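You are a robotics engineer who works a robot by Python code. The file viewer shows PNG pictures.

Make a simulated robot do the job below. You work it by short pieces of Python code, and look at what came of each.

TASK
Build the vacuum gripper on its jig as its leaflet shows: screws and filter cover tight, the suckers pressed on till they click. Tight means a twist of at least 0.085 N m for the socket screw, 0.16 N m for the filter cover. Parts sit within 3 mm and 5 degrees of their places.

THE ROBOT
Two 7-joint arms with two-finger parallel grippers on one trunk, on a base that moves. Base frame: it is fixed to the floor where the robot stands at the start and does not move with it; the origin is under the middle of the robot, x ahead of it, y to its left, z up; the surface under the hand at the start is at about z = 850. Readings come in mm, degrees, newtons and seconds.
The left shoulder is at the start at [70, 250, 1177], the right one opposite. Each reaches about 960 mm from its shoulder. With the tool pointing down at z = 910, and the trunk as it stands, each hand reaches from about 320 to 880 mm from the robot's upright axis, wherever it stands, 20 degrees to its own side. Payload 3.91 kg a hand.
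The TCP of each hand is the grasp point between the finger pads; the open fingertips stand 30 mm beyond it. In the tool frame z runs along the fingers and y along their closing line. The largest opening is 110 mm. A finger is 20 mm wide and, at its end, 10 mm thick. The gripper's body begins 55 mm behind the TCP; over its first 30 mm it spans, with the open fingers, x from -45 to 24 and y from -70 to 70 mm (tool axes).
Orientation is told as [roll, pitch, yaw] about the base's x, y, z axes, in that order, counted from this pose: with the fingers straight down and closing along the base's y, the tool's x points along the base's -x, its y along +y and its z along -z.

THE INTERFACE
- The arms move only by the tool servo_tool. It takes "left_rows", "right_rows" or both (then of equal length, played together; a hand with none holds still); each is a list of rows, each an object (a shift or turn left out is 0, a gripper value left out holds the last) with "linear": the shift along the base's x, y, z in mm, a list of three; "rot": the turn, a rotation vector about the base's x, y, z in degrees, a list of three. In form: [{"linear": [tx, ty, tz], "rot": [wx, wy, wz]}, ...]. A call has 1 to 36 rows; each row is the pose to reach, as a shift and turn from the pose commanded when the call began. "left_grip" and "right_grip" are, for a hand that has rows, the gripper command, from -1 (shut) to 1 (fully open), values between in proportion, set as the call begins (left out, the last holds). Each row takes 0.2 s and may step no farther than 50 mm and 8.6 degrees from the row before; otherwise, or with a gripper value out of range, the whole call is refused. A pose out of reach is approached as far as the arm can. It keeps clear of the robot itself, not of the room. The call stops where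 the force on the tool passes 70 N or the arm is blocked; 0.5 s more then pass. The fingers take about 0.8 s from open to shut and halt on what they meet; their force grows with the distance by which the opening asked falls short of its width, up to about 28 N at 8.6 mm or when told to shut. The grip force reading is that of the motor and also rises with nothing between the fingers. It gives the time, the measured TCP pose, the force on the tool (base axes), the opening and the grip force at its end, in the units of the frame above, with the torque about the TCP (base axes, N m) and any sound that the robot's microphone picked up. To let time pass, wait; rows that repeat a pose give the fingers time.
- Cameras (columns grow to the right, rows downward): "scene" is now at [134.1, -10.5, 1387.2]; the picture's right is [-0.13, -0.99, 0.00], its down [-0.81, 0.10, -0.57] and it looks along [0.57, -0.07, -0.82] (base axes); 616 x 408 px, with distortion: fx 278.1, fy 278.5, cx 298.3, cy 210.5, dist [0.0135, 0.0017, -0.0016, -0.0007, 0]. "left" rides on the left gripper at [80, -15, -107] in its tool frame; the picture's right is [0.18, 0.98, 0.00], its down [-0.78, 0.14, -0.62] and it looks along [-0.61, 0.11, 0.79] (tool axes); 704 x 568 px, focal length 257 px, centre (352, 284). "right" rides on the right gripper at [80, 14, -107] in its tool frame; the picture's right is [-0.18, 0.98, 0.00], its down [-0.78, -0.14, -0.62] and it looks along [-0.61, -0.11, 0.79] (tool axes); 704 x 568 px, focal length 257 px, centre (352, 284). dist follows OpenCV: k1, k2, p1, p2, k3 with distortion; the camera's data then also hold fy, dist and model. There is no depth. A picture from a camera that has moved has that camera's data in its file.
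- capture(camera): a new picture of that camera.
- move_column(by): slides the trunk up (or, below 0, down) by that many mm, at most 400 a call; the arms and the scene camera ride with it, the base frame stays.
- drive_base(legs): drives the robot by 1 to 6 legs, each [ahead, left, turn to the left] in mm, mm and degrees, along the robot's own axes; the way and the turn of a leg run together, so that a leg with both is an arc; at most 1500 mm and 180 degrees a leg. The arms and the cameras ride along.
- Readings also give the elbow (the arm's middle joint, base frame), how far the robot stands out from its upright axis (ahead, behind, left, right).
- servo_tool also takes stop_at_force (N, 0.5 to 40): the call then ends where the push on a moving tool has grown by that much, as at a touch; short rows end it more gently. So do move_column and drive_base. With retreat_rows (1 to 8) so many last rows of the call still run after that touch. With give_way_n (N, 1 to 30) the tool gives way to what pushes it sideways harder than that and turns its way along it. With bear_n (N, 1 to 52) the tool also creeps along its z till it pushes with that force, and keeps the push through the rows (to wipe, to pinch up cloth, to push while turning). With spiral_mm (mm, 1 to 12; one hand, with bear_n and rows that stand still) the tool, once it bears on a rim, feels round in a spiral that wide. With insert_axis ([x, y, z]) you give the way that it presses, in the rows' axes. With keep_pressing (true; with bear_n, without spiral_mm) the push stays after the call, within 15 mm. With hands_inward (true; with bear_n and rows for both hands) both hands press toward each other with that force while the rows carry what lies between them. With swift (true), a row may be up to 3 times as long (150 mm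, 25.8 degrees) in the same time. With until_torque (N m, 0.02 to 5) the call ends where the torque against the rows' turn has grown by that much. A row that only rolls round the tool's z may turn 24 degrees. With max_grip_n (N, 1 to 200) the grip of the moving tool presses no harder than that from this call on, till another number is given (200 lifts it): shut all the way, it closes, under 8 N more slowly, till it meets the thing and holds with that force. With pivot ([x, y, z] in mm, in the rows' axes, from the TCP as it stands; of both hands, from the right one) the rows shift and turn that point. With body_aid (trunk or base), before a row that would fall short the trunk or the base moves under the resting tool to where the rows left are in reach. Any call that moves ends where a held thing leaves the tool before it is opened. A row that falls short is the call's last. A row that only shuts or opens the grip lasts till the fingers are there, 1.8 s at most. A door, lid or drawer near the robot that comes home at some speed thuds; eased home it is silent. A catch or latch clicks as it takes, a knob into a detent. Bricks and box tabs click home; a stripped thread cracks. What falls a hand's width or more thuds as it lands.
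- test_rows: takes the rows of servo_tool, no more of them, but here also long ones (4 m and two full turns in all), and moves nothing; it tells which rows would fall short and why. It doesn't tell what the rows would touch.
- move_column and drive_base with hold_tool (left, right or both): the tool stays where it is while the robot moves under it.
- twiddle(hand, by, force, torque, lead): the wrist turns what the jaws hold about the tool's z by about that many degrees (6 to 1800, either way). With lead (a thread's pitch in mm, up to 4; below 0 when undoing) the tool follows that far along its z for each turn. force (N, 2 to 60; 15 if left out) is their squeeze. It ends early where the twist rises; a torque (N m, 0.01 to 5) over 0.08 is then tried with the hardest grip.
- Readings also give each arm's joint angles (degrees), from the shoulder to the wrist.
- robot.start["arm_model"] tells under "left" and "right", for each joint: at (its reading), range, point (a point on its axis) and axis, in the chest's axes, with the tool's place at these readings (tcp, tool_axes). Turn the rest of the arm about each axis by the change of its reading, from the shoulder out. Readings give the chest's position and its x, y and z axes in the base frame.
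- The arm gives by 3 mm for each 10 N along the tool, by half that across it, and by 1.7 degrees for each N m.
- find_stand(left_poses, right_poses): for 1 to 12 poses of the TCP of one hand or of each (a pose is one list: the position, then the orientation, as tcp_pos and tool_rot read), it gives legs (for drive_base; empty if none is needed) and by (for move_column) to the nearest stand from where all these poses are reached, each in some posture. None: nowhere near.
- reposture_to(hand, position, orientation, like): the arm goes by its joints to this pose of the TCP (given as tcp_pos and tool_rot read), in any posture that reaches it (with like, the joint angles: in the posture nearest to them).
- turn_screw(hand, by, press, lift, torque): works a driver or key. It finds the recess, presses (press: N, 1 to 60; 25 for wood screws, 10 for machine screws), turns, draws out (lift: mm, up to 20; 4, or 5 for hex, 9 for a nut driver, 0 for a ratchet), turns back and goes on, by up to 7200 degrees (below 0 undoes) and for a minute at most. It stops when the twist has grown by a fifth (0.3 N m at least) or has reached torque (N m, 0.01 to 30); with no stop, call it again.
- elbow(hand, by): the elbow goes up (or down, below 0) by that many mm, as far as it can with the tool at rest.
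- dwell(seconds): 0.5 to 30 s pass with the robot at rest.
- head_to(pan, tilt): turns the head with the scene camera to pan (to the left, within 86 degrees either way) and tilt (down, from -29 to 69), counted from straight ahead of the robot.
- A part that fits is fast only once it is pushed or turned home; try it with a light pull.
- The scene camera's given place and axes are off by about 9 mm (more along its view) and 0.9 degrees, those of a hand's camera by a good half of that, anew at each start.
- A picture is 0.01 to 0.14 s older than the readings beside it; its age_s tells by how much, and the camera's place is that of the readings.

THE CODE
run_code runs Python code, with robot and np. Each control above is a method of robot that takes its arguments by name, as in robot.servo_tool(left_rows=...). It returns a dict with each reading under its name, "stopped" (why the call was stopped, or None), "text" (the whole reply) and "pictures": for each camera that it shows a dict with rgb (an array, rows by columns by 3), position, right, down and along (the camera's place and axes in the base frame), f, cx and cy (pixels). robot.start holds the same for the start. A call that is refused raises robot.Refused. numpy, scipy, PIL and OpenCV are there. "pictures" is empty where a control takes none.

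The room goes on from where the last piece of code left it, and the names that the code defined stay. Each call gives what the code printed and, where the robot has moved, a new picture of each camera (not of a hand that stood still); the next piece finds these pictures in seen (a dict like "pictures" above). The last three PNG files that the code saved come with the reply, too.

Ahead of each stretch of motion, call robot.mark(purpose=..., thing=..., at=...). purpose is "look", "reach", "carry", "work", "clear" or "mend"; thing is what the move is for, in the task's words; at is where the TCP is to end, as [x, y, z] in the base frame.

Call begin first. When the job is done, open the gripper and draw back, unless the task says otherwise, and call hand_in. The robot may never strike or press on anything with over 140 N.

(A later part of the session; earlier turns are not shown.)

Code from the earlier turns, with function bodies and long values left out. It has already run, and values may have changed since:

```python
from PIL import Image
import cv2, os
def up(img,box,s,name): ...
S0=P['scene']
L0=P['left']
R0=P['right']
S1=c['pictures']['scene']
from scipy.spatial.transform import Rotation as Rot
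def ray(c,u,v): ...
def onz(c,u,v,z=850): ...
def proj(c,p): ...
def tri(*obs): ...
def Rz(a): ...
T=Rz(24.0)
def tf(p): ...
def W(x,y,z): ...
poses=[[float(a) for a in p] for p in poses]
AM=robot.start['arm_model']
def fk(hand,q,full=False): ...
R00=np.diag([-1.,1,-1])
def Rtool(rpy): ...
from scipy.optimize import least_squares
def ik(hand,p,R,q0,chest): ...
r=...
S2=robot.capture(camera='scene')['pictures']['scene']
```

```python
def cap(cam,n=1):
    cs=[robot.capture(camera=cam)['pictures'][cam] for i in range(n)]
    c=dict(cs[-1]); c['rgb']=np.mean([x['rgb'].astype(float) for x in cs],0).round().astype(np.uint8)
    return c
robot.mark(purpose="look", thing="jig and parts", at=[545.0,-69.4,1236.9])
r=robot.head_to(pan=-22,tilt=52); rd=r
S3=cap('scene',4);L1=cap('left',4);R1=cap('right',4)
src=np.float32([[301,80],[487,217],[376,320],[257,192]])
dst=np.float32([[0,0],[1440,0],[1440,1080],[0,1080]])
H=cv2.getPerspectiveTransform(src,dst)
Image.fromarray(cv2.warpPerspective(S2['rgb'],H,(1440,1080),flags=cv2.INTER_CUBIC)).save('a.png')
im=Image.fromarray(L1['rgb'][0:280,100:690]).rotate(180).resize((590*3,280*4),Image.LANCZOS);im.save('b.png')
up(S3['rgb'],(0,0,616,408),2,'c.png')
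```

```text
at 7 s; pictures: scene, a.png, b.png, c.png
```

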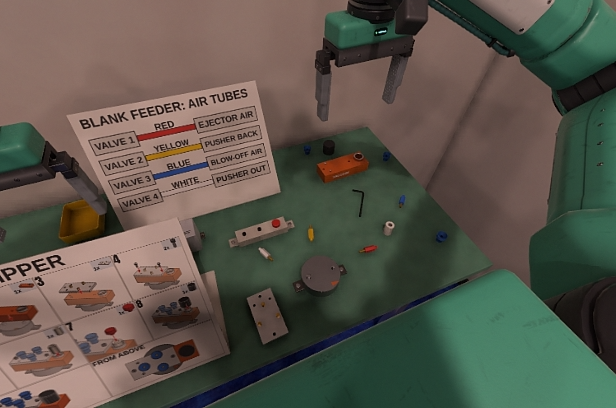

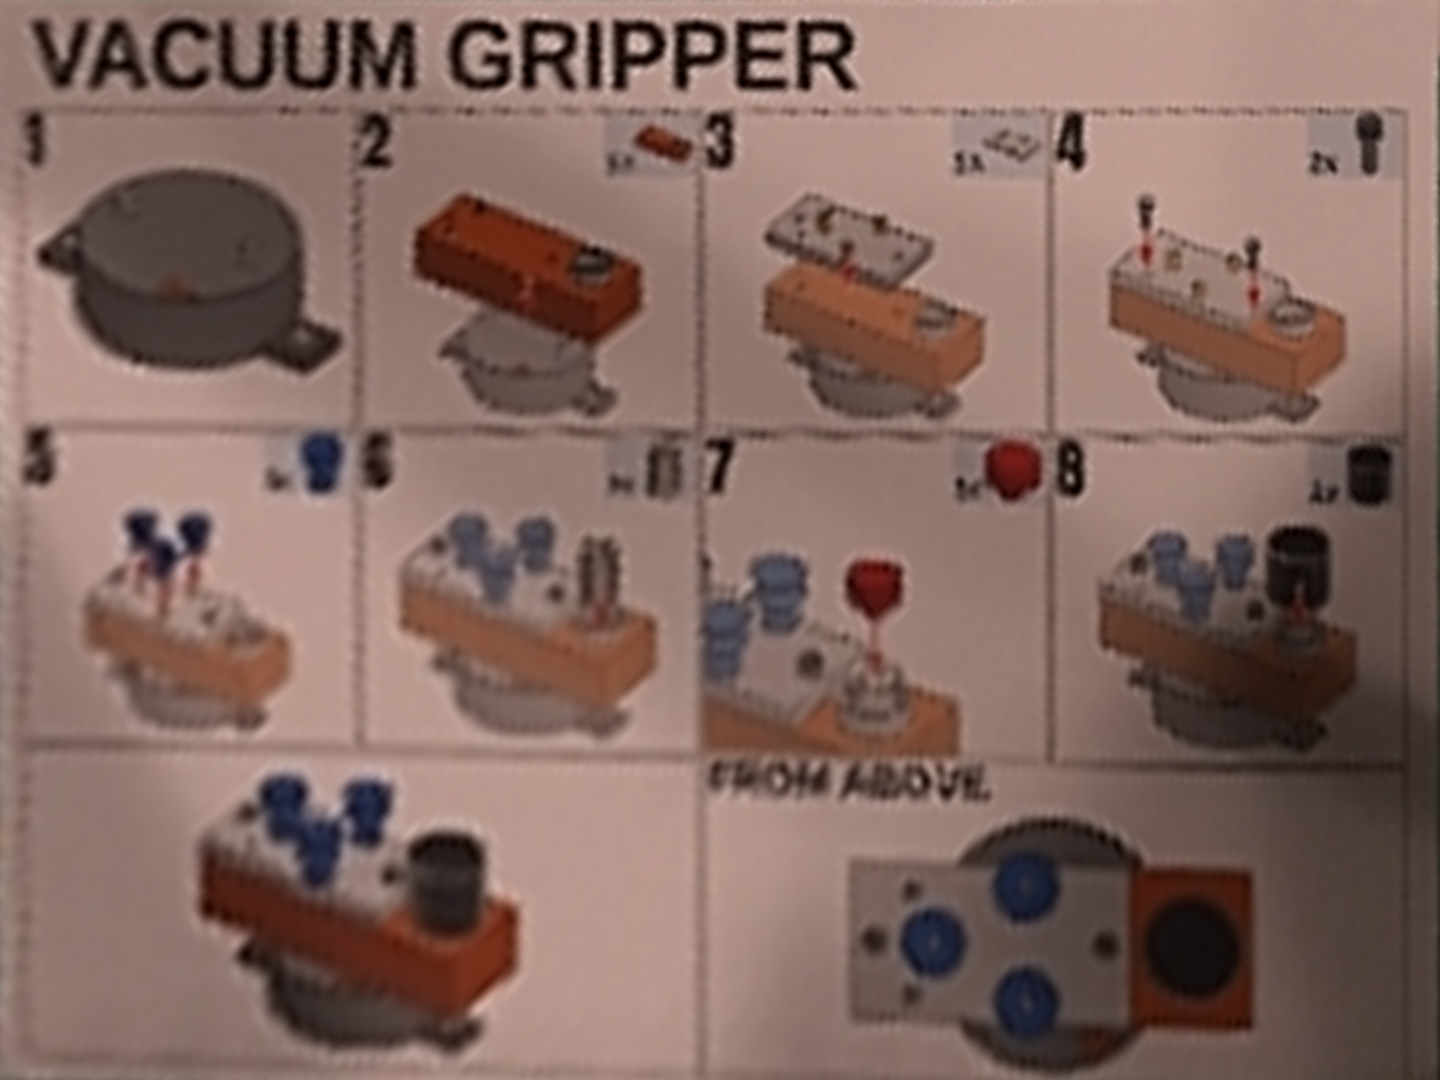

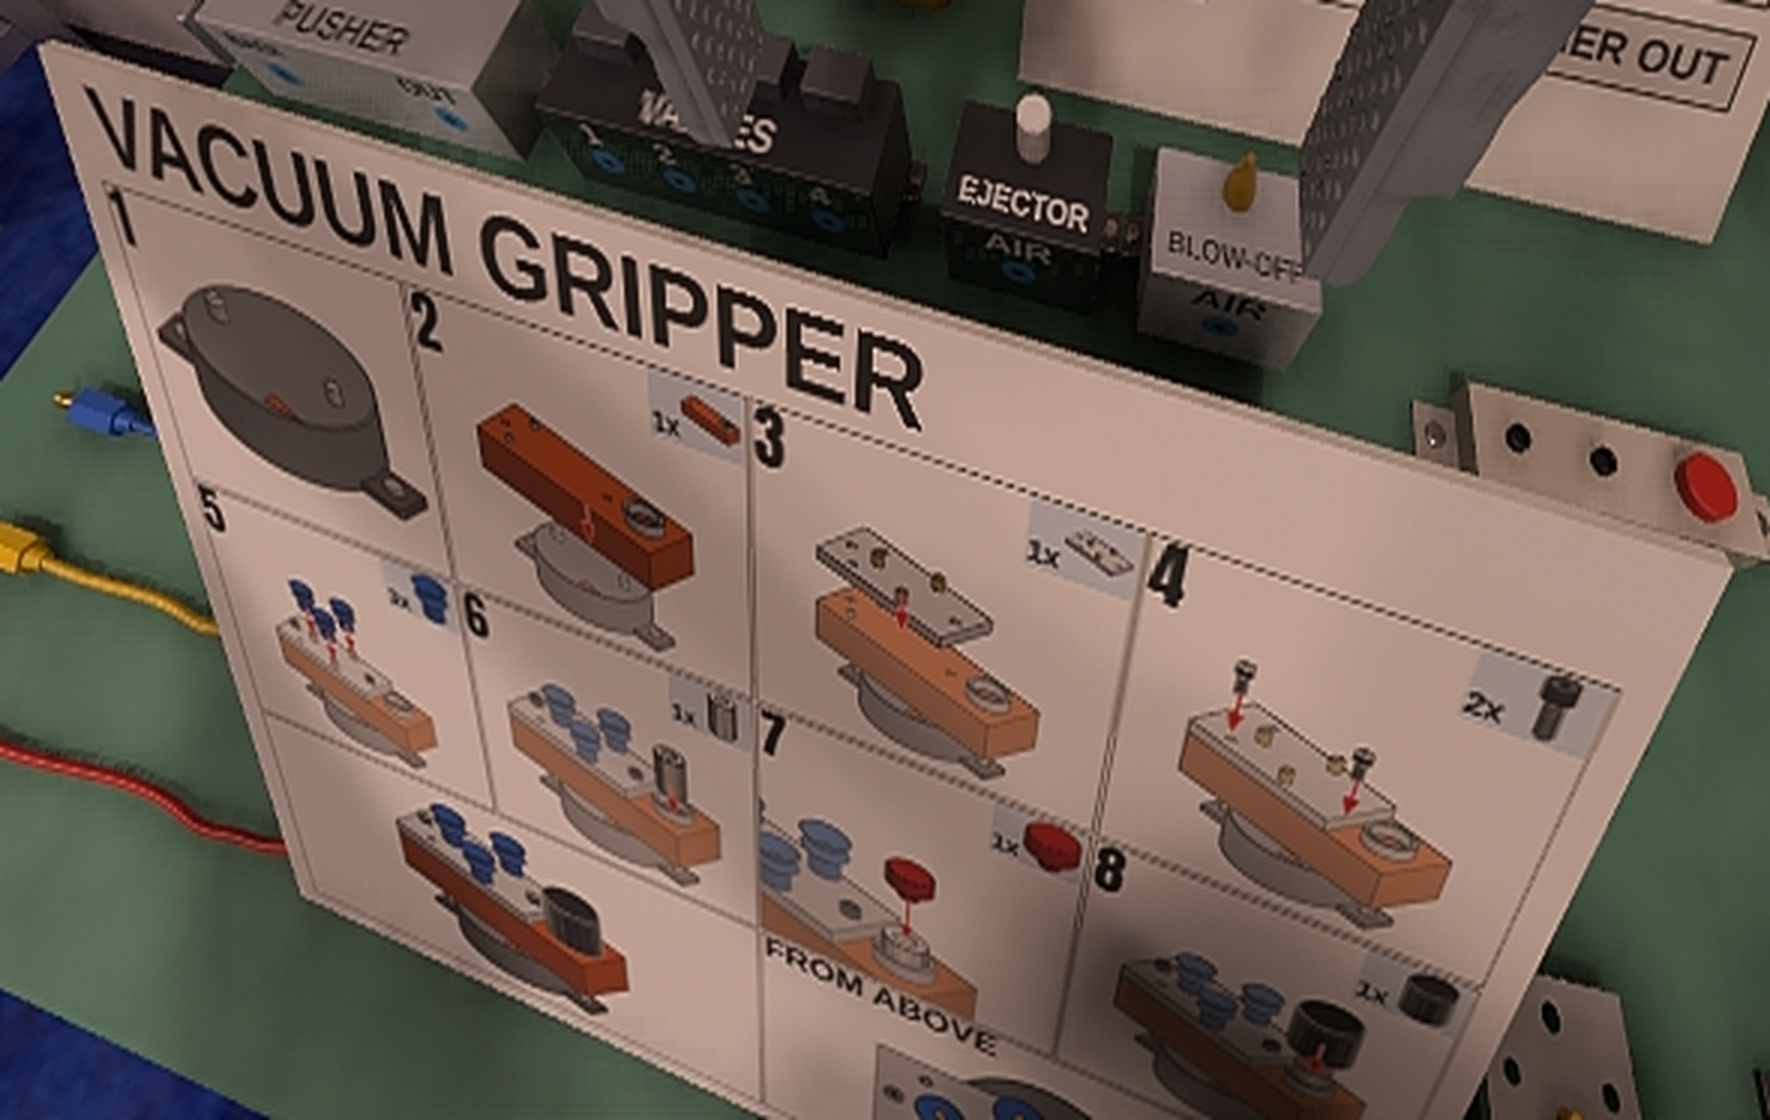

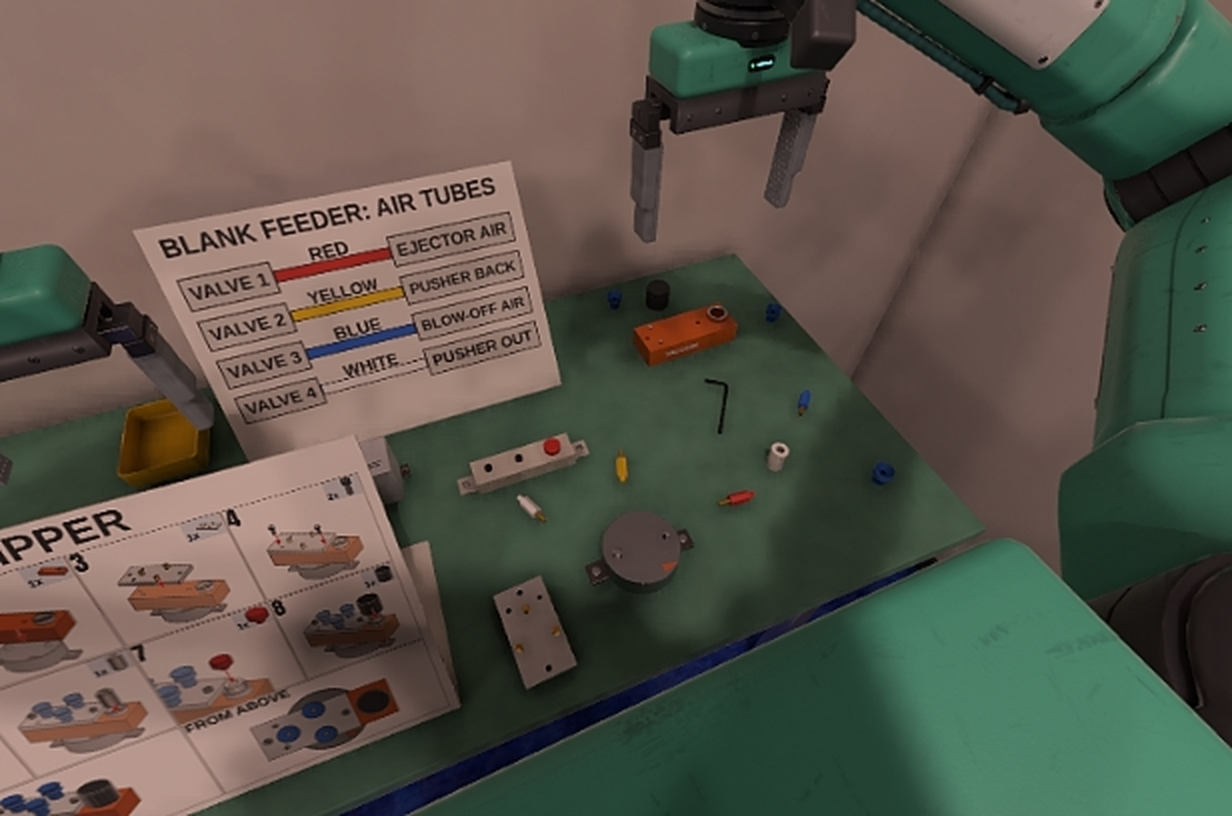

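```python
from PIL import ImageDraw
def show(c,box,s,name,pts=None,lines=None,gain=1.0,grid=20,gamma=1.0):
    x0,y0,x1,y1=[int(b) for b in box]
    img=(255*np.clip(c['rgb']/255.*gain,0,1)**gamma).astype(np.uint8)
    im=Image.fromarray(img).crop((x0,y0,x1,y1)).resize(((x1-x0)*s,(y1-y0)*s),Image.BICUBIC)
    d=ImageDraw.Draw(im)
    if grid:
        for x in range(-(-x0//grid)*grid,x1,grid):
            d.line([((x-x0)*s,0),((x-x0)*s,6)],fill='white'); d.text(((x-x0)*s+2,6),str(x),fill='white')
        for y in range(-(-y0//grid)*grid,y1,grid):
            d.line([(0,(y-y0)*s),(6,(y-y0)*s)],fill='white'); d.text((8,(y-y0)*s-4),str(y),fill='white')
    for p in (pts if pts is not None else []):
        x,y=(p[0]-x0)*s,(p[1]-y0)*s
        d.line([(x-4,y),(x+4,y)],fill=(0,255,0)); d.line([(x,y-4),(x,y+4)],fill=(0,255,0))
    for l in (lines or []):
        d.line([((p[0]-x0)*s,(p[1]-y0)*s) for p in l],fill=(0,255,255))
    if name: im.save(name)
    return im
show(R1,(330,0,550,200),6,'a.png',gain=1.3)
show(R1,(150,60,380,320),5,'b.png',gain=1.4)
show(S3,(220,125,500,350),5,'c.png',gain=1.3)
```

```text
at 7 s; pictures: a.png, b.png, c.png
```

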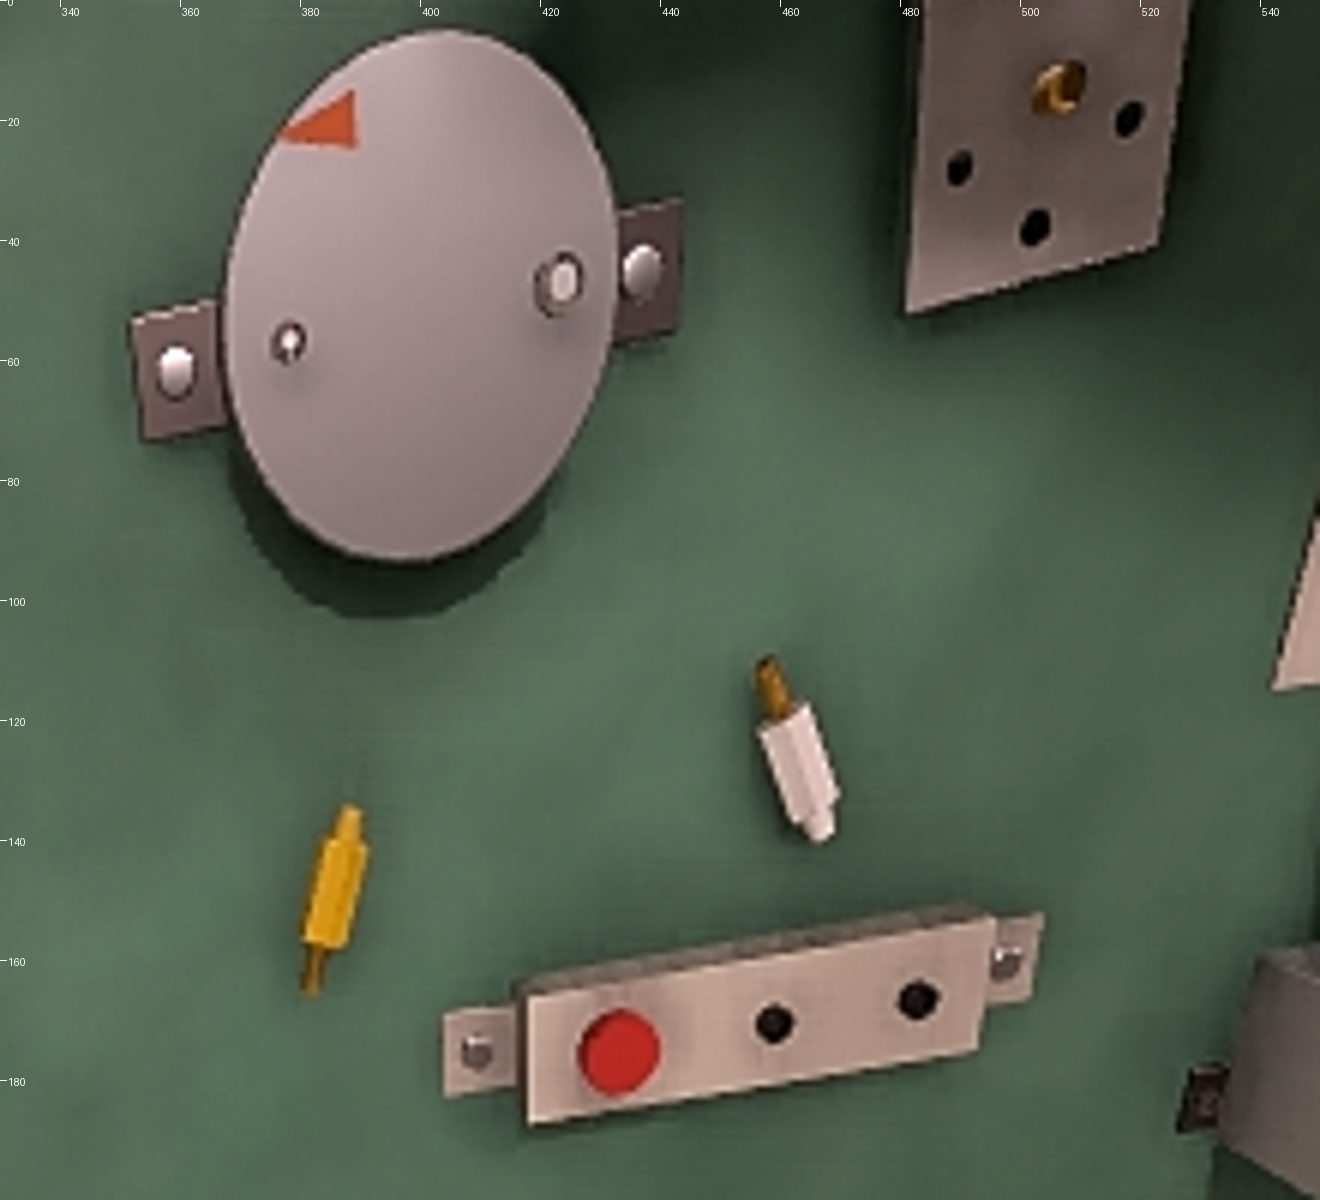

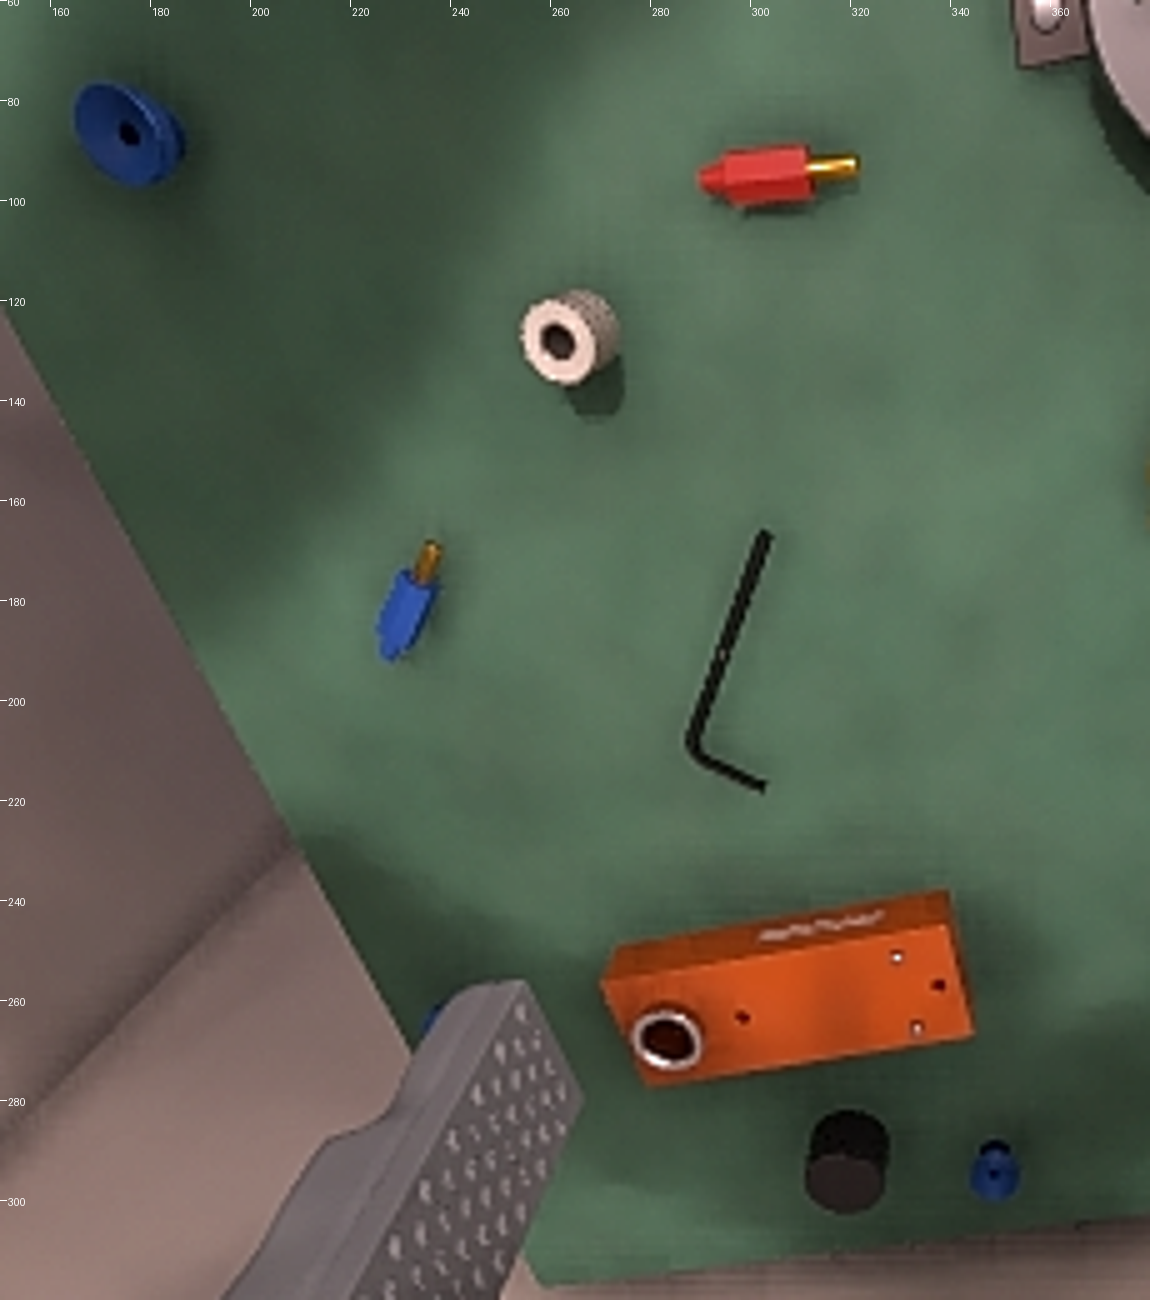

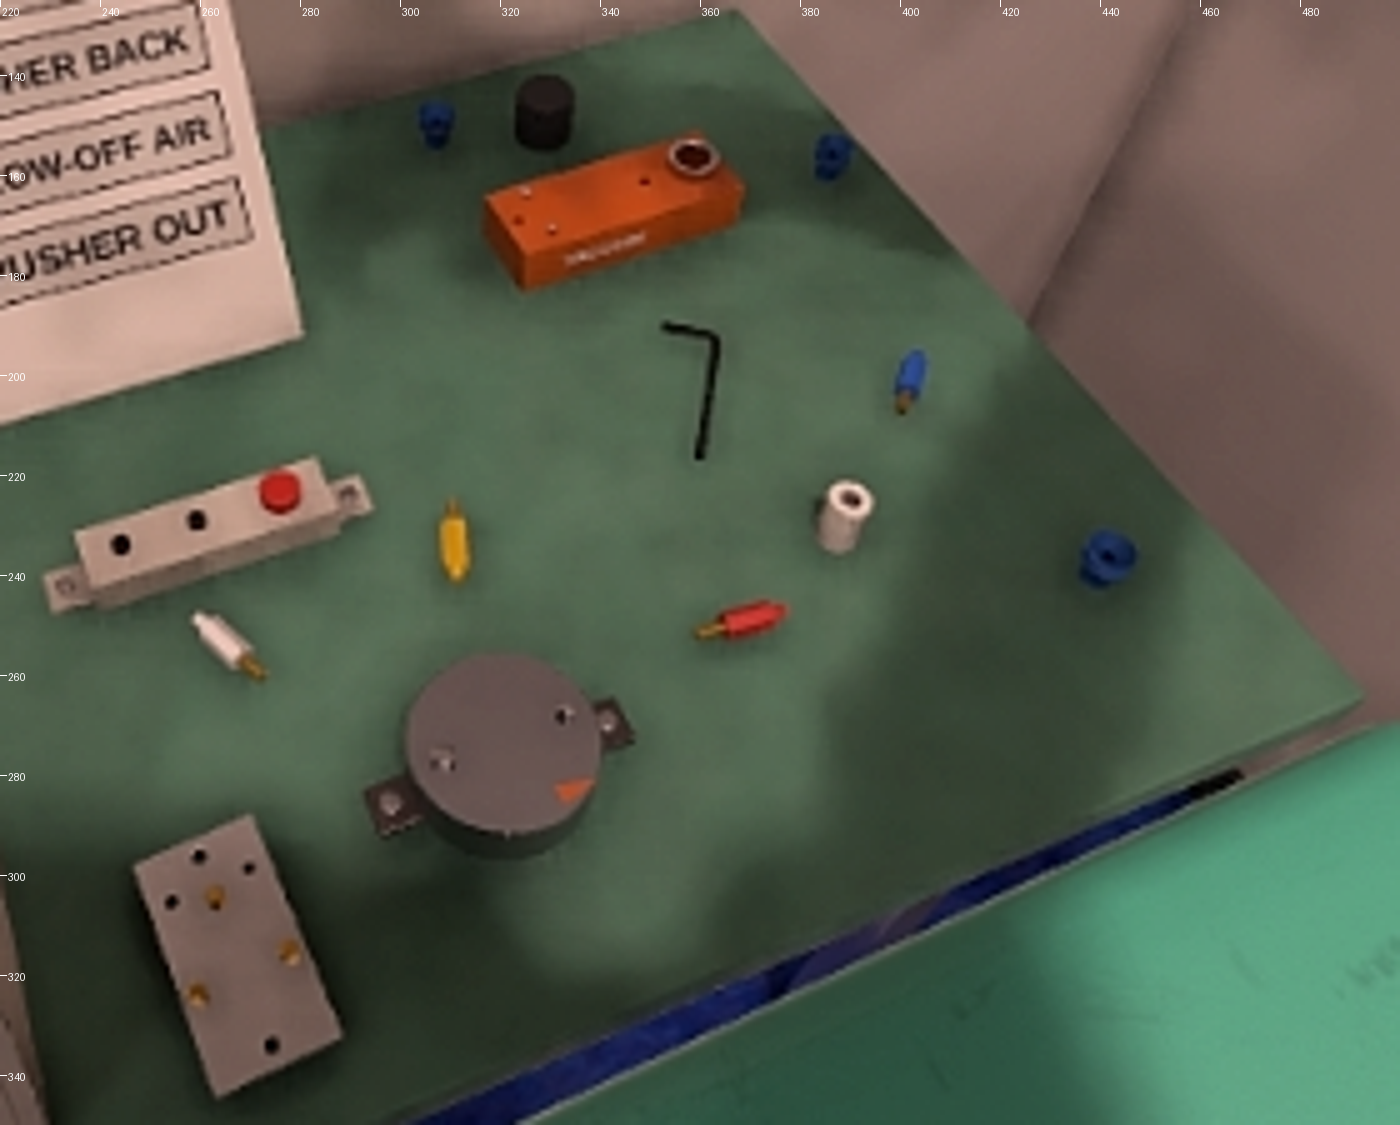

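```python
V={};OBS={}
def addview(n,c,cam,old=False):
    M=np.array([c['right'],c['down'],c['along']]).T
    U,_,Vt=np.linalg.svd(M);M=U@Vt
    V[n]=dict(c=c,cam=cam,old=old,p=T.T@np.array(c['position']),M=T.T@M)
def addobs(n,off,s,sig=0.4,**k):
    for a,(u,v) in k.items(): OBS[(n,a)]=(off[0]+u/s,off[1]+v/s,sig)
for n,c,cam,o in [('S0',S0,'scene',1),('R0',R0,'right',1),('L0',L0,'left',1),('S3',S3,'scene',0),('R1',R1,'right',0),('L1',L1,'left',0),('S1',S1,'scene',1),('S2',S2,'scene',0)]: addview(n,c,cam,o)
addobs('R1',(330,0),6,pinL=(564,283),pinR=(290,341),jtL=(642,270),jtR=(176,371),t0=(279,135),t1=(355,89),t2=(358,149),red=(621,1053),scr2=(775,1025),scr1=(919,1000),htL=(1004,961),htR=(477,1051),pA=(1129,118),pB=(1035,227),pC=(959,168),pFR=(905,314),pFL=(1160,243))
addobs('R1',(150,60),5,fil=(558,341),kL=(767,532),kS=(766,789),bFL=(974,1034),bNR=(600,984),bNLb=(948,890),bhL=(938,985),bhR=(742,1017),bdN=(897,958),bdF=(917,1029),ring=(667,1040),cov=(845,1183),sk3=(129,133),tabB=(541,1287),rtip=(860,165),sk1=(994,1174))
addobs('R1',(0,0),1,sig=1,sign=(404,234.5))
addobs('S3',(220,125),5,pinL=(442,760),pinR=(565,712),jtL=(391,803),jtR=(607,720),t0=(594,781),t1=(563,803),t2=(554,786),red=(279,489),scr2=(196,519),scr1=(120,543),htL=(66,587),htR=(348,494),pA=(171,902),pB=(199,857),pC=(249,868),pD=(272,1045),pFR=(251,814),pFL=(133,865),pNL=(217,1097),pNR=(343,1036),fil=(850,498),kL=(699,460),kS=(662,326),bhL=(518,220),bhR=(644,181),bdN=(552,229),bdF=(526,191),ring=(694,156),bFL=(484,200),bNLb=(524,292),cov=(545,92),sk3=(1108,556),sk2=(833,155),tabF=(1365,698),tabB=(735,9),sign=(304,336),rtip=(695,634),sk1=(436,121))
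addobs('R0',(200,0),3,pinL=(1140,130),pinR=(972,241),jtR=(878,281),t0=(954,149),t1=(997,103),t2=(1000,131),red=(1205,495),scr2=(1310,438),scr1=(1415,385),htR=(1091,524),fil=(615,596),kL=(725,638),sk3=(371,591),sk2=(577,957),ring=(711,931),bhR=(752,904),bNR=(657,887),tabF=(141,494),sign=(1086,708),rtip=(767,422))
addobs('L0',(0,0),3,pinL=(551,168),pinR=(394,217),jtL=(657,153),t0=(332,85),t1=(369,51),t2=(391,90),red=(814,628),scr2=(908,608),scr1=(991,591),htL=(1059,559),pA=(933,34),pB=(899,109),pC=(833,73),pFR=(838,171),pFL=(983,117),fil=(102,498),kL=(367,612),kS=(451,779),sign=(822,819),rtip=(307,358))
addobs('S0',(170,80),4,red=(243,484),scr1=(105,548),scr2=(172,518),fil=(727,431),jtL=(367,735),jtR=(546,643),htL=(62,592),htR=(307,484),pA=(181,846),pB=(202,804),pC=(247,807),pD=(281,952),ring=(572,165),kL=(603,416),kS=(562,313),tabF=(1143,537),pinL=(405,684),pinR=(506,634),t0=(535,688),t1=(511,711),t2=(503,696),bhL=(429,236),bhR=(535,192),bdN=(459,239),bdF=(434,209),bFL=(400,218),bNLb=(443,296),cov=(444,130),tabB=(598,49),sign=(254,355),pFR=(245,761),pFL=(143,822),pNL=(236,1002),pNR=(343,933),sk3=(938,450),rtip=(613,559))
addobs('S1',(0,0),2,sig=0.7,red=(891,429),scr1=(812,402),scr2=(848,416),fil=(1198,652),pA=(735,534),pB=(756,529),pC=(770,548),pD=(732,610),kL=(1110,568),kS=(1142,498),sign=(948,380),bhL=(1102,401),bhR=(1198,430))
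addobs('S2',(0,0),2,sig=0.7,red=(1064,620),scr1=(982,556),scr2=(1018,585),pA=(850,654),pB=(873,657),pC=(882,682),sign=(1157,591),htL=(942,543),htR=(1086,657))
CAL={k:np.zeros(6) for k in ['scene','left','right']};ODO=np.zeros(3);DV={};PT={}
def mk(v,cal,odo=None,dv=None):
    M=v['M']@Rot.from_rotvec(np.radians(cal[:3])).as_matrix(); p=v['p']+v['M']@cal[3:]
    if dv is not None:
        M=Rot.from_rotvec(np.radians(dv[:3])).as_matrix()@M; p=p+dv[3:]
    if v['old'] and odo is not None:
        Q=Rz(odo[2]);M=Q@M;p=Q@p+np.r_[odo[:2],0]
    c=dict(v['c']);c.update(position=p,right=M[:,0],down=M[:,1],along=M[:,2]);return c
def C(n): return mk(V[n],CAL[V[n]['cam']],ODO,DV.get(n))
EXTRA=[]
def BA(verbose=True):
    global ODO
    from collections import Counter
    cnt=Counter(a for n,a in OBS); names=[a for a in cnt if cnt[a]>=2]
    vs=sorted({n for n,a in OBS}); cams=['scene','left','right']
    for a in names:
        if a not in PT: PT[a]=tri(*[(C(n),o[0],o[1]) for (n,b),o in OBS.items() if b==a])[0]
    x0=np.r_[np.concatenate([CAL[k] for k in cams]),ODO,np.concatenate([DV.get(n,np.zeros(6)) for n in vs]),np.concatenate([PT[a] for a in names])]
    per={n:[(names.index(a),o) for (m,a),o in OBS.items() if m==n and a in names] for n in vs}
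    idx={n:np.array([i for i,o in per[n]]) for n in vs}; uv={n:np.array([o for i,o in per[n]]) for n in vs}
    def un(x): return {k:x[6*i:6*i+6] for i,k in enumerate(cams)},x[18:21],x[21:21+6*len(vs)].reshape(-1,6),x[21+6*len(vs):].reshape(-1,3)
    def f(x):
        cal,odo,dv,pt=un(x);res=[]
        for j,n in enumerate(vs):
            c=mk(V[n],cal[V[n]['cam']],odo,dv[j])
            res.append(((proj(c,pt[idx[n]])-uv[n][:,:2])/uv[n][:,2:]).ravel())
        for j,n in enumerate(vs):
            res.append(dv[j]/(np.array([.1,.1,.1,.7,.7,.7]) if V[n]['cam']=='scene' else np.array([.05,.05,.05,.3,.3,.3])))
        res+= [cal['scene']/np.array([.6,.6,.6,5,5,8]),cal['left']/np.array([.35,.35,.35,3,3,4.5]),cal['right']/np.array([.35,.35,.35,3,3,4.5]),odo/np.array([1.5,1.5,.15])]
        d=dict(zip(names,pt))
        for e in EXTRA: res.append(np.atleast_1d(e(cal,d)))
        return np.concatenate(res)
    s=least_squares(f,x0,loss='soft_l1',f_scale=1.5,max_nfev=40)
    cal,ODO,dv,pt=un(s.x);CAL.update(cal);DV.update(zip(vs,dv));PT.update(zip(names,pt))
    sd=np.sqrt(np.diag(np.linalg.pinv(s.jac.T@s.jac)));sc,so,sv,sp=un(sd)
    for k in cams: print(k,CAL[k],'+-',sc[k])
    print('odo',ODO)
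    for n in vs:
        e=proj(C(n),pt[idx[n]])-uv[n][:,:2]; w=np.argmax(np.linalg.norm(e,axis=1))
        print(n,'rms %.2f'%np.sqrt((e**2).mean()),'worst',names[idx[n][w]],e[w],DV[n])
    for a,s_ in zip(names,sp):
        if verbose is True or (verbose and a in verbose): print(a,PT[a],s_)
BA()
```

```text
scene [ 0.61  0.08  0.79  8.71 -4.96 -6.16] +- [0.21 0.19 0.21 1.76 2.51 2.67]
left [-0.53  0.38 -0.21  0.4   2.06  5.55] +- [0.27 0.25 0.2  2.08 2.28 3.65]
right [-0.19 -0.02  0.39  3.79 -1.41  0.79] +- [0.22 0.2  0.2  2.27 2.43 3.26]
odo [-0.09  0.3   0.08]
L0 rms 0.17 worst red [0.33 0.43] [ 0.   -0.01  0.01  0.03 -0.   -0.  ]
R0 rms 1.06 worst bNR [-0.22  6.6 ] [ 0.01 -0.01  0.02 -0.01  0.09  0.03]
R1 rms 0.20 worst bNR [ 0.49 -0.87] [-0.01 -0.   -0.02  0.05 -0.04 -0.04]
S0 rms 0.22 worst ring [0.12 0.61] [-0.05  0.03 -0.03  0.05 -0.4   0.24]
S1 rms 0.25 worst red [0.33 0.46] [-0.    0.02 -0.04 -0.13 -0.02 -0.09]
S2 rms 0.35 worst htL [ 0.48 -0.93] [ 0.05  0.03  0.02 -0.1   0.16 -0.07]
S3 rms 0.21 worst pinL [ 0.13 -0.78] [-0.01 -0.01  0.03 -0.13  0.02  0.  ]
pinL [ 370.26 -161.66  882.46] [2.41 2.04 4.8 ]
pinR [ 368.98 -222.14  882.  ] [2.44 2.34 4.78]
jtL [ 370.49 -136.47  852.31] [2.44 1.98 5.09]
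jtR [ 368.35 -247.2   852.  ] [2.49 2.52 5.07]
t0 [ 335.87 -219.87  877.76] [2.25 2.26 4.82]
t1 [ 331.86 -202.9   876.92] [2.22 2.16 4.83]
t2 [ 340.9  -203.23  876.39] [2.27 2.18 4.83]
red [ 540.62 -145.74  875.48] [3.52 2.47 4.89]
scr2 [ 542.1  -100.59  872.29] [3.54 2.33 4.94]
scr1 [542.91 -60.6  872.53] [3.57 2.23 4.98]
htL [542.88 -28.44 851.14] [3.64 2.2  5.25]
htR [ 539.86 -182.77  851.76] [3.59 2.64 5.09]
pA [365.22 -30.41 854.87] [2.42 1.65 5.17]
pB [379.79 -47.78 854.55] [2.5  1.72 5.16]
pC [366.36 -66.5  854.66] [2.41 1.72 5.13]
pFR [389.92 -75.23 853.69] [2.55 1.82 5.15]
pFL [388.02 -19.47 854.74] [2.57 1.71 5.23]
fil [ 418.4  -410.11  880.38] [2.98 3.61 4.82]
kL [ 489.77 -369.41  849.59] [3.37 3.53 5.  ]
kS [ 584.76 -399.75  848.13] [4.05 4.01 5.13]
bFL [ 698.15 -335.58  878.22] [5.49 3.98 6.02]
bNR [ 651.24 -492.51  861.34] [5.67 4.91 6.4 ]
bNLb [ 641.96 -336.53  849.28] [4.85 3.86 5.89]
bhL [ 671.88 -345.35  877.45] [4.94 3.92 5.41]
bhR [ 670.66 -431.82  879.18] [4.79 4.35 5.06]
bdN [ 652.15 -358.31  883.15] [4.87 3.96 5.57]
bdF [ 686.87 -357.95  884.96] [5.29 4.07 5.71]
ring [ 670.8 -464.6  887.8] [4.91 4.58 5.22]
cov [ 769.77 -412.8   880.28] [6.75 4.88 6.45]
sk3 [ 346.64 -519.1   864.39] [2.87 4.34 5.07]
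tabB [ 839.76 -606.04  846.18] [9.66 8.19 8.74]
rtip [ 393.79 -309.31  852.53] [2.71 2.94 4.98]
sk1 [ 791.63 -344.67  863.26] [7.22 4.43 7.14]
sign [ 659.21 -200.92  851.11] [4.47 3.11 5.08]
pD [292.89 -51.25 854.62] [ 3.6   1.57 10.89]
pNL [281.89 -24.8  859.69] [ 4.35  1.72 14.59]
pNR [284.59 -79.54 856.21] [ 4.82  1.73 16.14]
sk2 [ 659.94 -564.79  865.11] [5.91 5.6  6.14]
tabF [ 241.46 -594.27  842.63] [2.77 5.12 5.7 ]
at 7 s; pictures: none, as the robot has not moved
```

```python
del OBS[('R0','bNR')]
from scipy.spatial.transform import Slerp
def pose(r,h='right'): return T.T@np.array(r[h+'_tcp_pos']), T.T@Rtool(r[h+'_tool_rot'])
def RT(yaw,roll=0,pitch=0): return Rtool([roll,pitch,yaw])
def rpy(R): return Rot.from_matrix(R@R00).as_euler('xyz',degrees=True)
def st(r=None,h='right'):
    r=r or rd; p,R=pose(r,h)
    print('t',r['clock'],h,'p',p,'rpy',rpy(R),'F',T.T@np.array(r[h+'_ft_force']),'M',T.T@np.array(r[h+'_ft_torque']),'w',r[h+'_grip_width'],'gf',r[h+'_grasp_force'],'q',r[h+'_joint angles'],'stop',r['stopped'])
    known=('clock','left_','right_','trunk travel','robot x','stands out','chest ','head pan')
    for l in r['text'].split('\n'):
        if l.strip() and not l.startswith(known): print('   >>',l)
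def mark(purpose,thing,p): robot.mark(purpose=purpose,thing=thing,at=[round(float(a),1) for a in T@np.array(p,float)])
def G(w): return float(np.clip(w/55.-1,-1,1))
def path(p0,R0_,wps,step=40,ang=8,blend=25):
    # wps: list of (pos,R or None); rounded corners, eased ends
    ps=[np.array(p0,float)];Rs=[R0_]
    for p,R in wps: ps.append(np.array(p,float));Rs.append(Rs[-1] if R is None else R)
    cost=[0]
    for i in range(len(ps)-1):
        a=np.degrees(Rot.from_matrix(Rs[i+1]@Rs[i].T).magnitude())
        cost.append(cost[-1]+max(np.linalg.norm(ps[i+1]-ps[i])/step,a/ang,1e-3))
    cost=np.array(cost);ps=np.array(ps);sl=Slerp(cost,Rot.from_matrix(Rs));L=cost[-1]
    n=int(np.ceil(L+1)) if L>1 else 1
    w=np.ones(n)
    if n>2: w[0]=w[-1]=.5
    s=np.clip(np.cumsum(w)/w.sum()*L,0,L);out=[]
    for x in s:
        b=min(blend/step,x,L-x); xs=np.clip(np.linspace(x-b,x+b,9),0,L)
        out.append((np.array([np.interp(xs,cost,ps[:,k]).mean() for k in range(3)]),sl(xs).mean().as_matrix()))
    return out
def torows(p0,R0_,pts):
    return [dict(linear=[float(a) for a in T@(p-p0)],rot=[float(a) for a in T@np.degrees(Rot.from_matrix(R@R0_.T).as_rotvec())]) for p,R in pts]
CMD={'right':pose(rd,'right'),'left':pose(rd,'left')}
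def go(wps,h='right',grip=None,step=40,ang=8,blend=25,hold=0,test=False,sync=False,**kw):
    global rd
    if sync: CMD[h]=pose(rd,h)
    p0,R0_=CMD[h]
    pts=path(p0,R0_,wps,step,ang,blend); pts+= [pts[-1]]*hold
    rows=torows(p0,R0_,pts); assert len(rows)<=36,len(rows)
    if test:
        print(len(rows),robot.test_rows(**{h+'_rows':rows})['text']);return
    a={h+'_rows':rows}
    if grip is not None: a[h+'_grip']=G(grip)
    rd=robot.servo_tool(**a,**kw)
    CMD[h]=pts[-1] if (rd['stopped'] is None and not any(k in kw for k in('bear_n','give_way_n'))) else pose(rd,h)
    st(rd,h);return rd
def snap(n,cam='right',k=3):
    c=cap(cam,k);addview(n,c,cam)
    if cam!='scene': V[n]['tool']=pose(rd,cam);V[n]['w']=rd[cam+'_grip_width']
    return C(n)
V['R1']['tool']=pose(rd);V['R0']['tool']=pose(robot.start);V['L1']['tool']=pose(rd,'left');V['L0']['tool']=pose(robot.start,'left')
st()
tgt=[([665,-408,965],RT(-90.5))]
go(tgt,test=True)
mark('reach','gripper body (orange block)',[670,-411,887])
go(tgt,grip=84)
c=snap('R2')
show(c,(0,0,704,400),2,'a.png',pts=[proj(c,p) for p in PT.values() if (p-c['position'])@c['along']>10],gain=1.3)
```

```text
t 6.6 right p [ 469.51 -284.9  1237.1 ] rpy [0.  0.2 0. ] F [-0.41  0.07  0.  ] M [-0.04  0.04  0.02] w 109.9 gf 0.2 q [94.8, 56.5, -64.1, 116.4, -73.2, 115.2, -115.8] stop None
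13 every row is in reach
t 10.2 right p [ 664.98 -406.19  964.8 ] rpy [  0.   -0.2 -90.5] F [ 0.98 -0.    0.  ] M [ 0.03 -0.   -0.01] w 84.0 gf 0.0 q [80.5, 52.7, -87.2, 80.2, -95.2, 84.1, -61.8] stop None
   >> right joints allow a turn about the tool's z of: [230.0, -110.0]
at 10 s; pictures: scene, right, a.png
```

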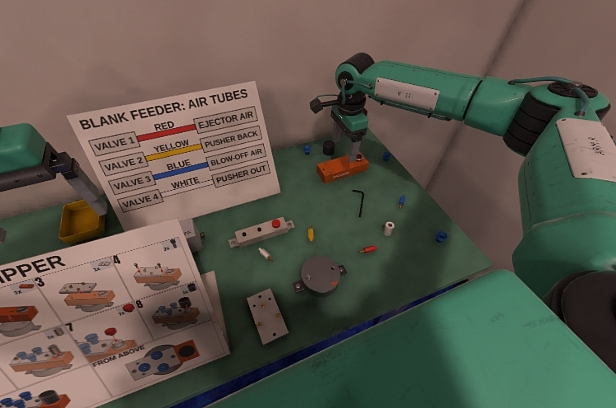

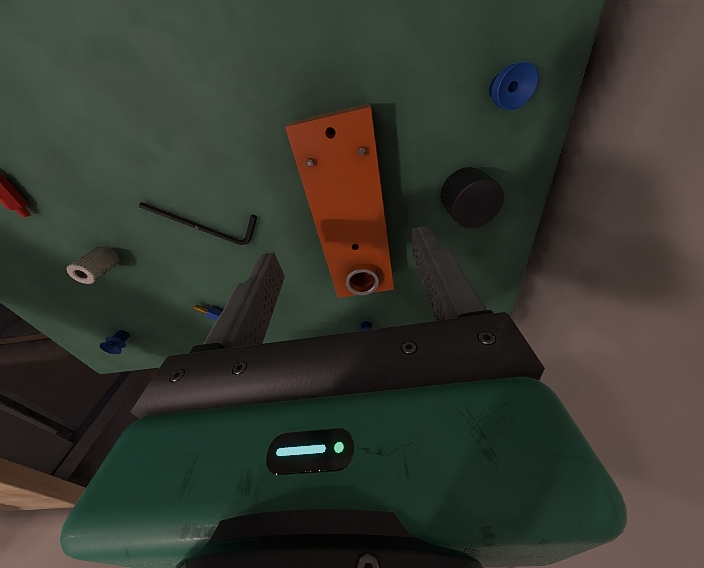

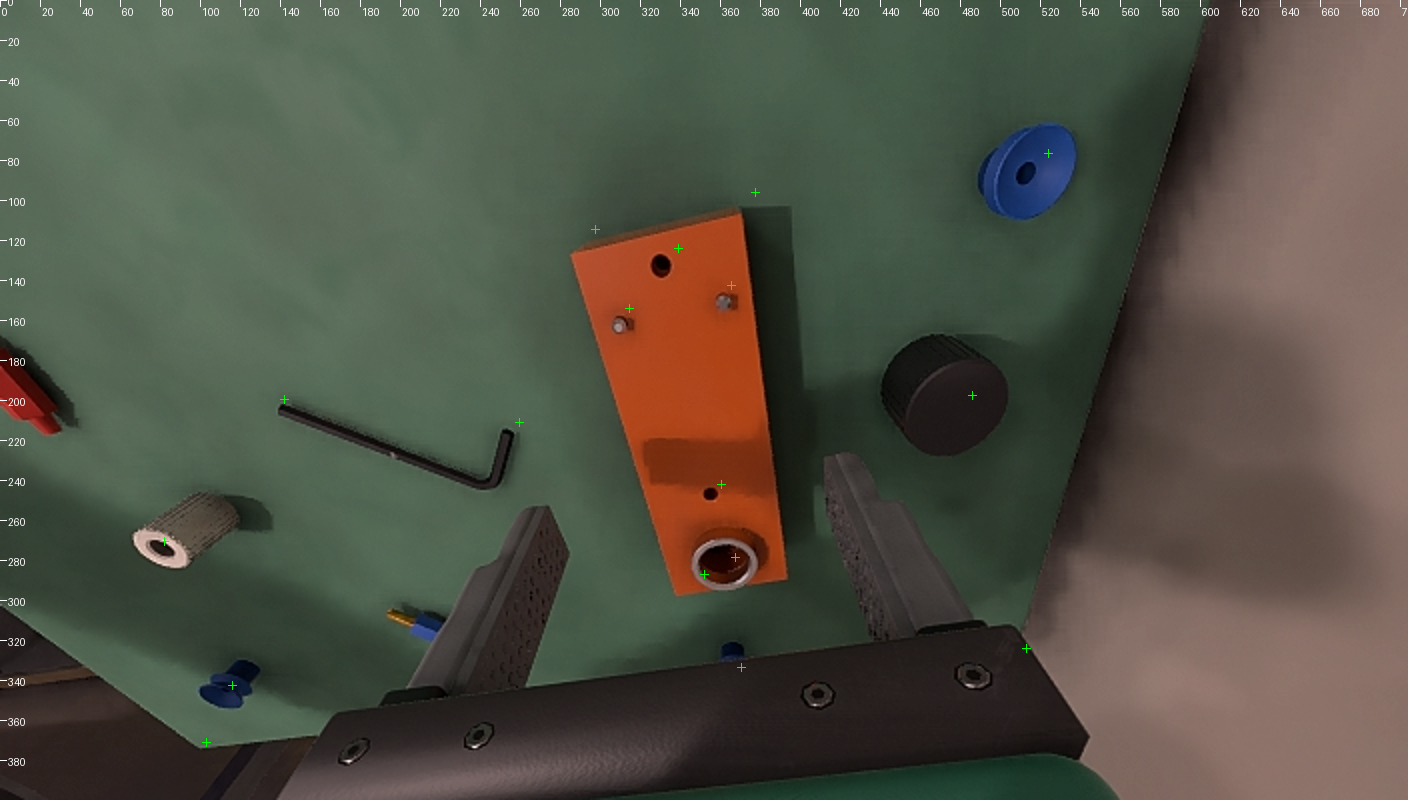

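```python
show(c,(250,90,450,310),6,'a.png',gain=1.5)
show(R1,(170,200,530,360),5,'b.png',gain=1.5)
s=snap('S4','scene',4)
show(s,(290,80,400,200),10,'c.png',gain=1.5)
for n in ['R0','R1','R2']:
    p,R=V[n]['tool'];print(R.T@(V[n]['p']-p),(R.T@V[n]['M']).T.round(4).tolist())
```

```text
[  79.49   14.4  -108.26] [[-0.1776, 0.9841, -0.0003], [-0.7748, -0.14, -0.6165], [-0.6067, -0.1093, 0.7874]]
[  80.57   17.31 -108.12] [[-0.177, 0.9842, -0.0009], [-0.7746, -0.1399, -0.6167], [-0.6071, -0.1085, 0.7872]]
[  80.74   13.57 -108.58] [[-0.1802, 0.9836, -0.0012], [-0.7759, -0.1428, -0.6144], [-0.6045, -0.1098, 0.789]]
at 10 s; pictures: a.png, b.png, c.png
```

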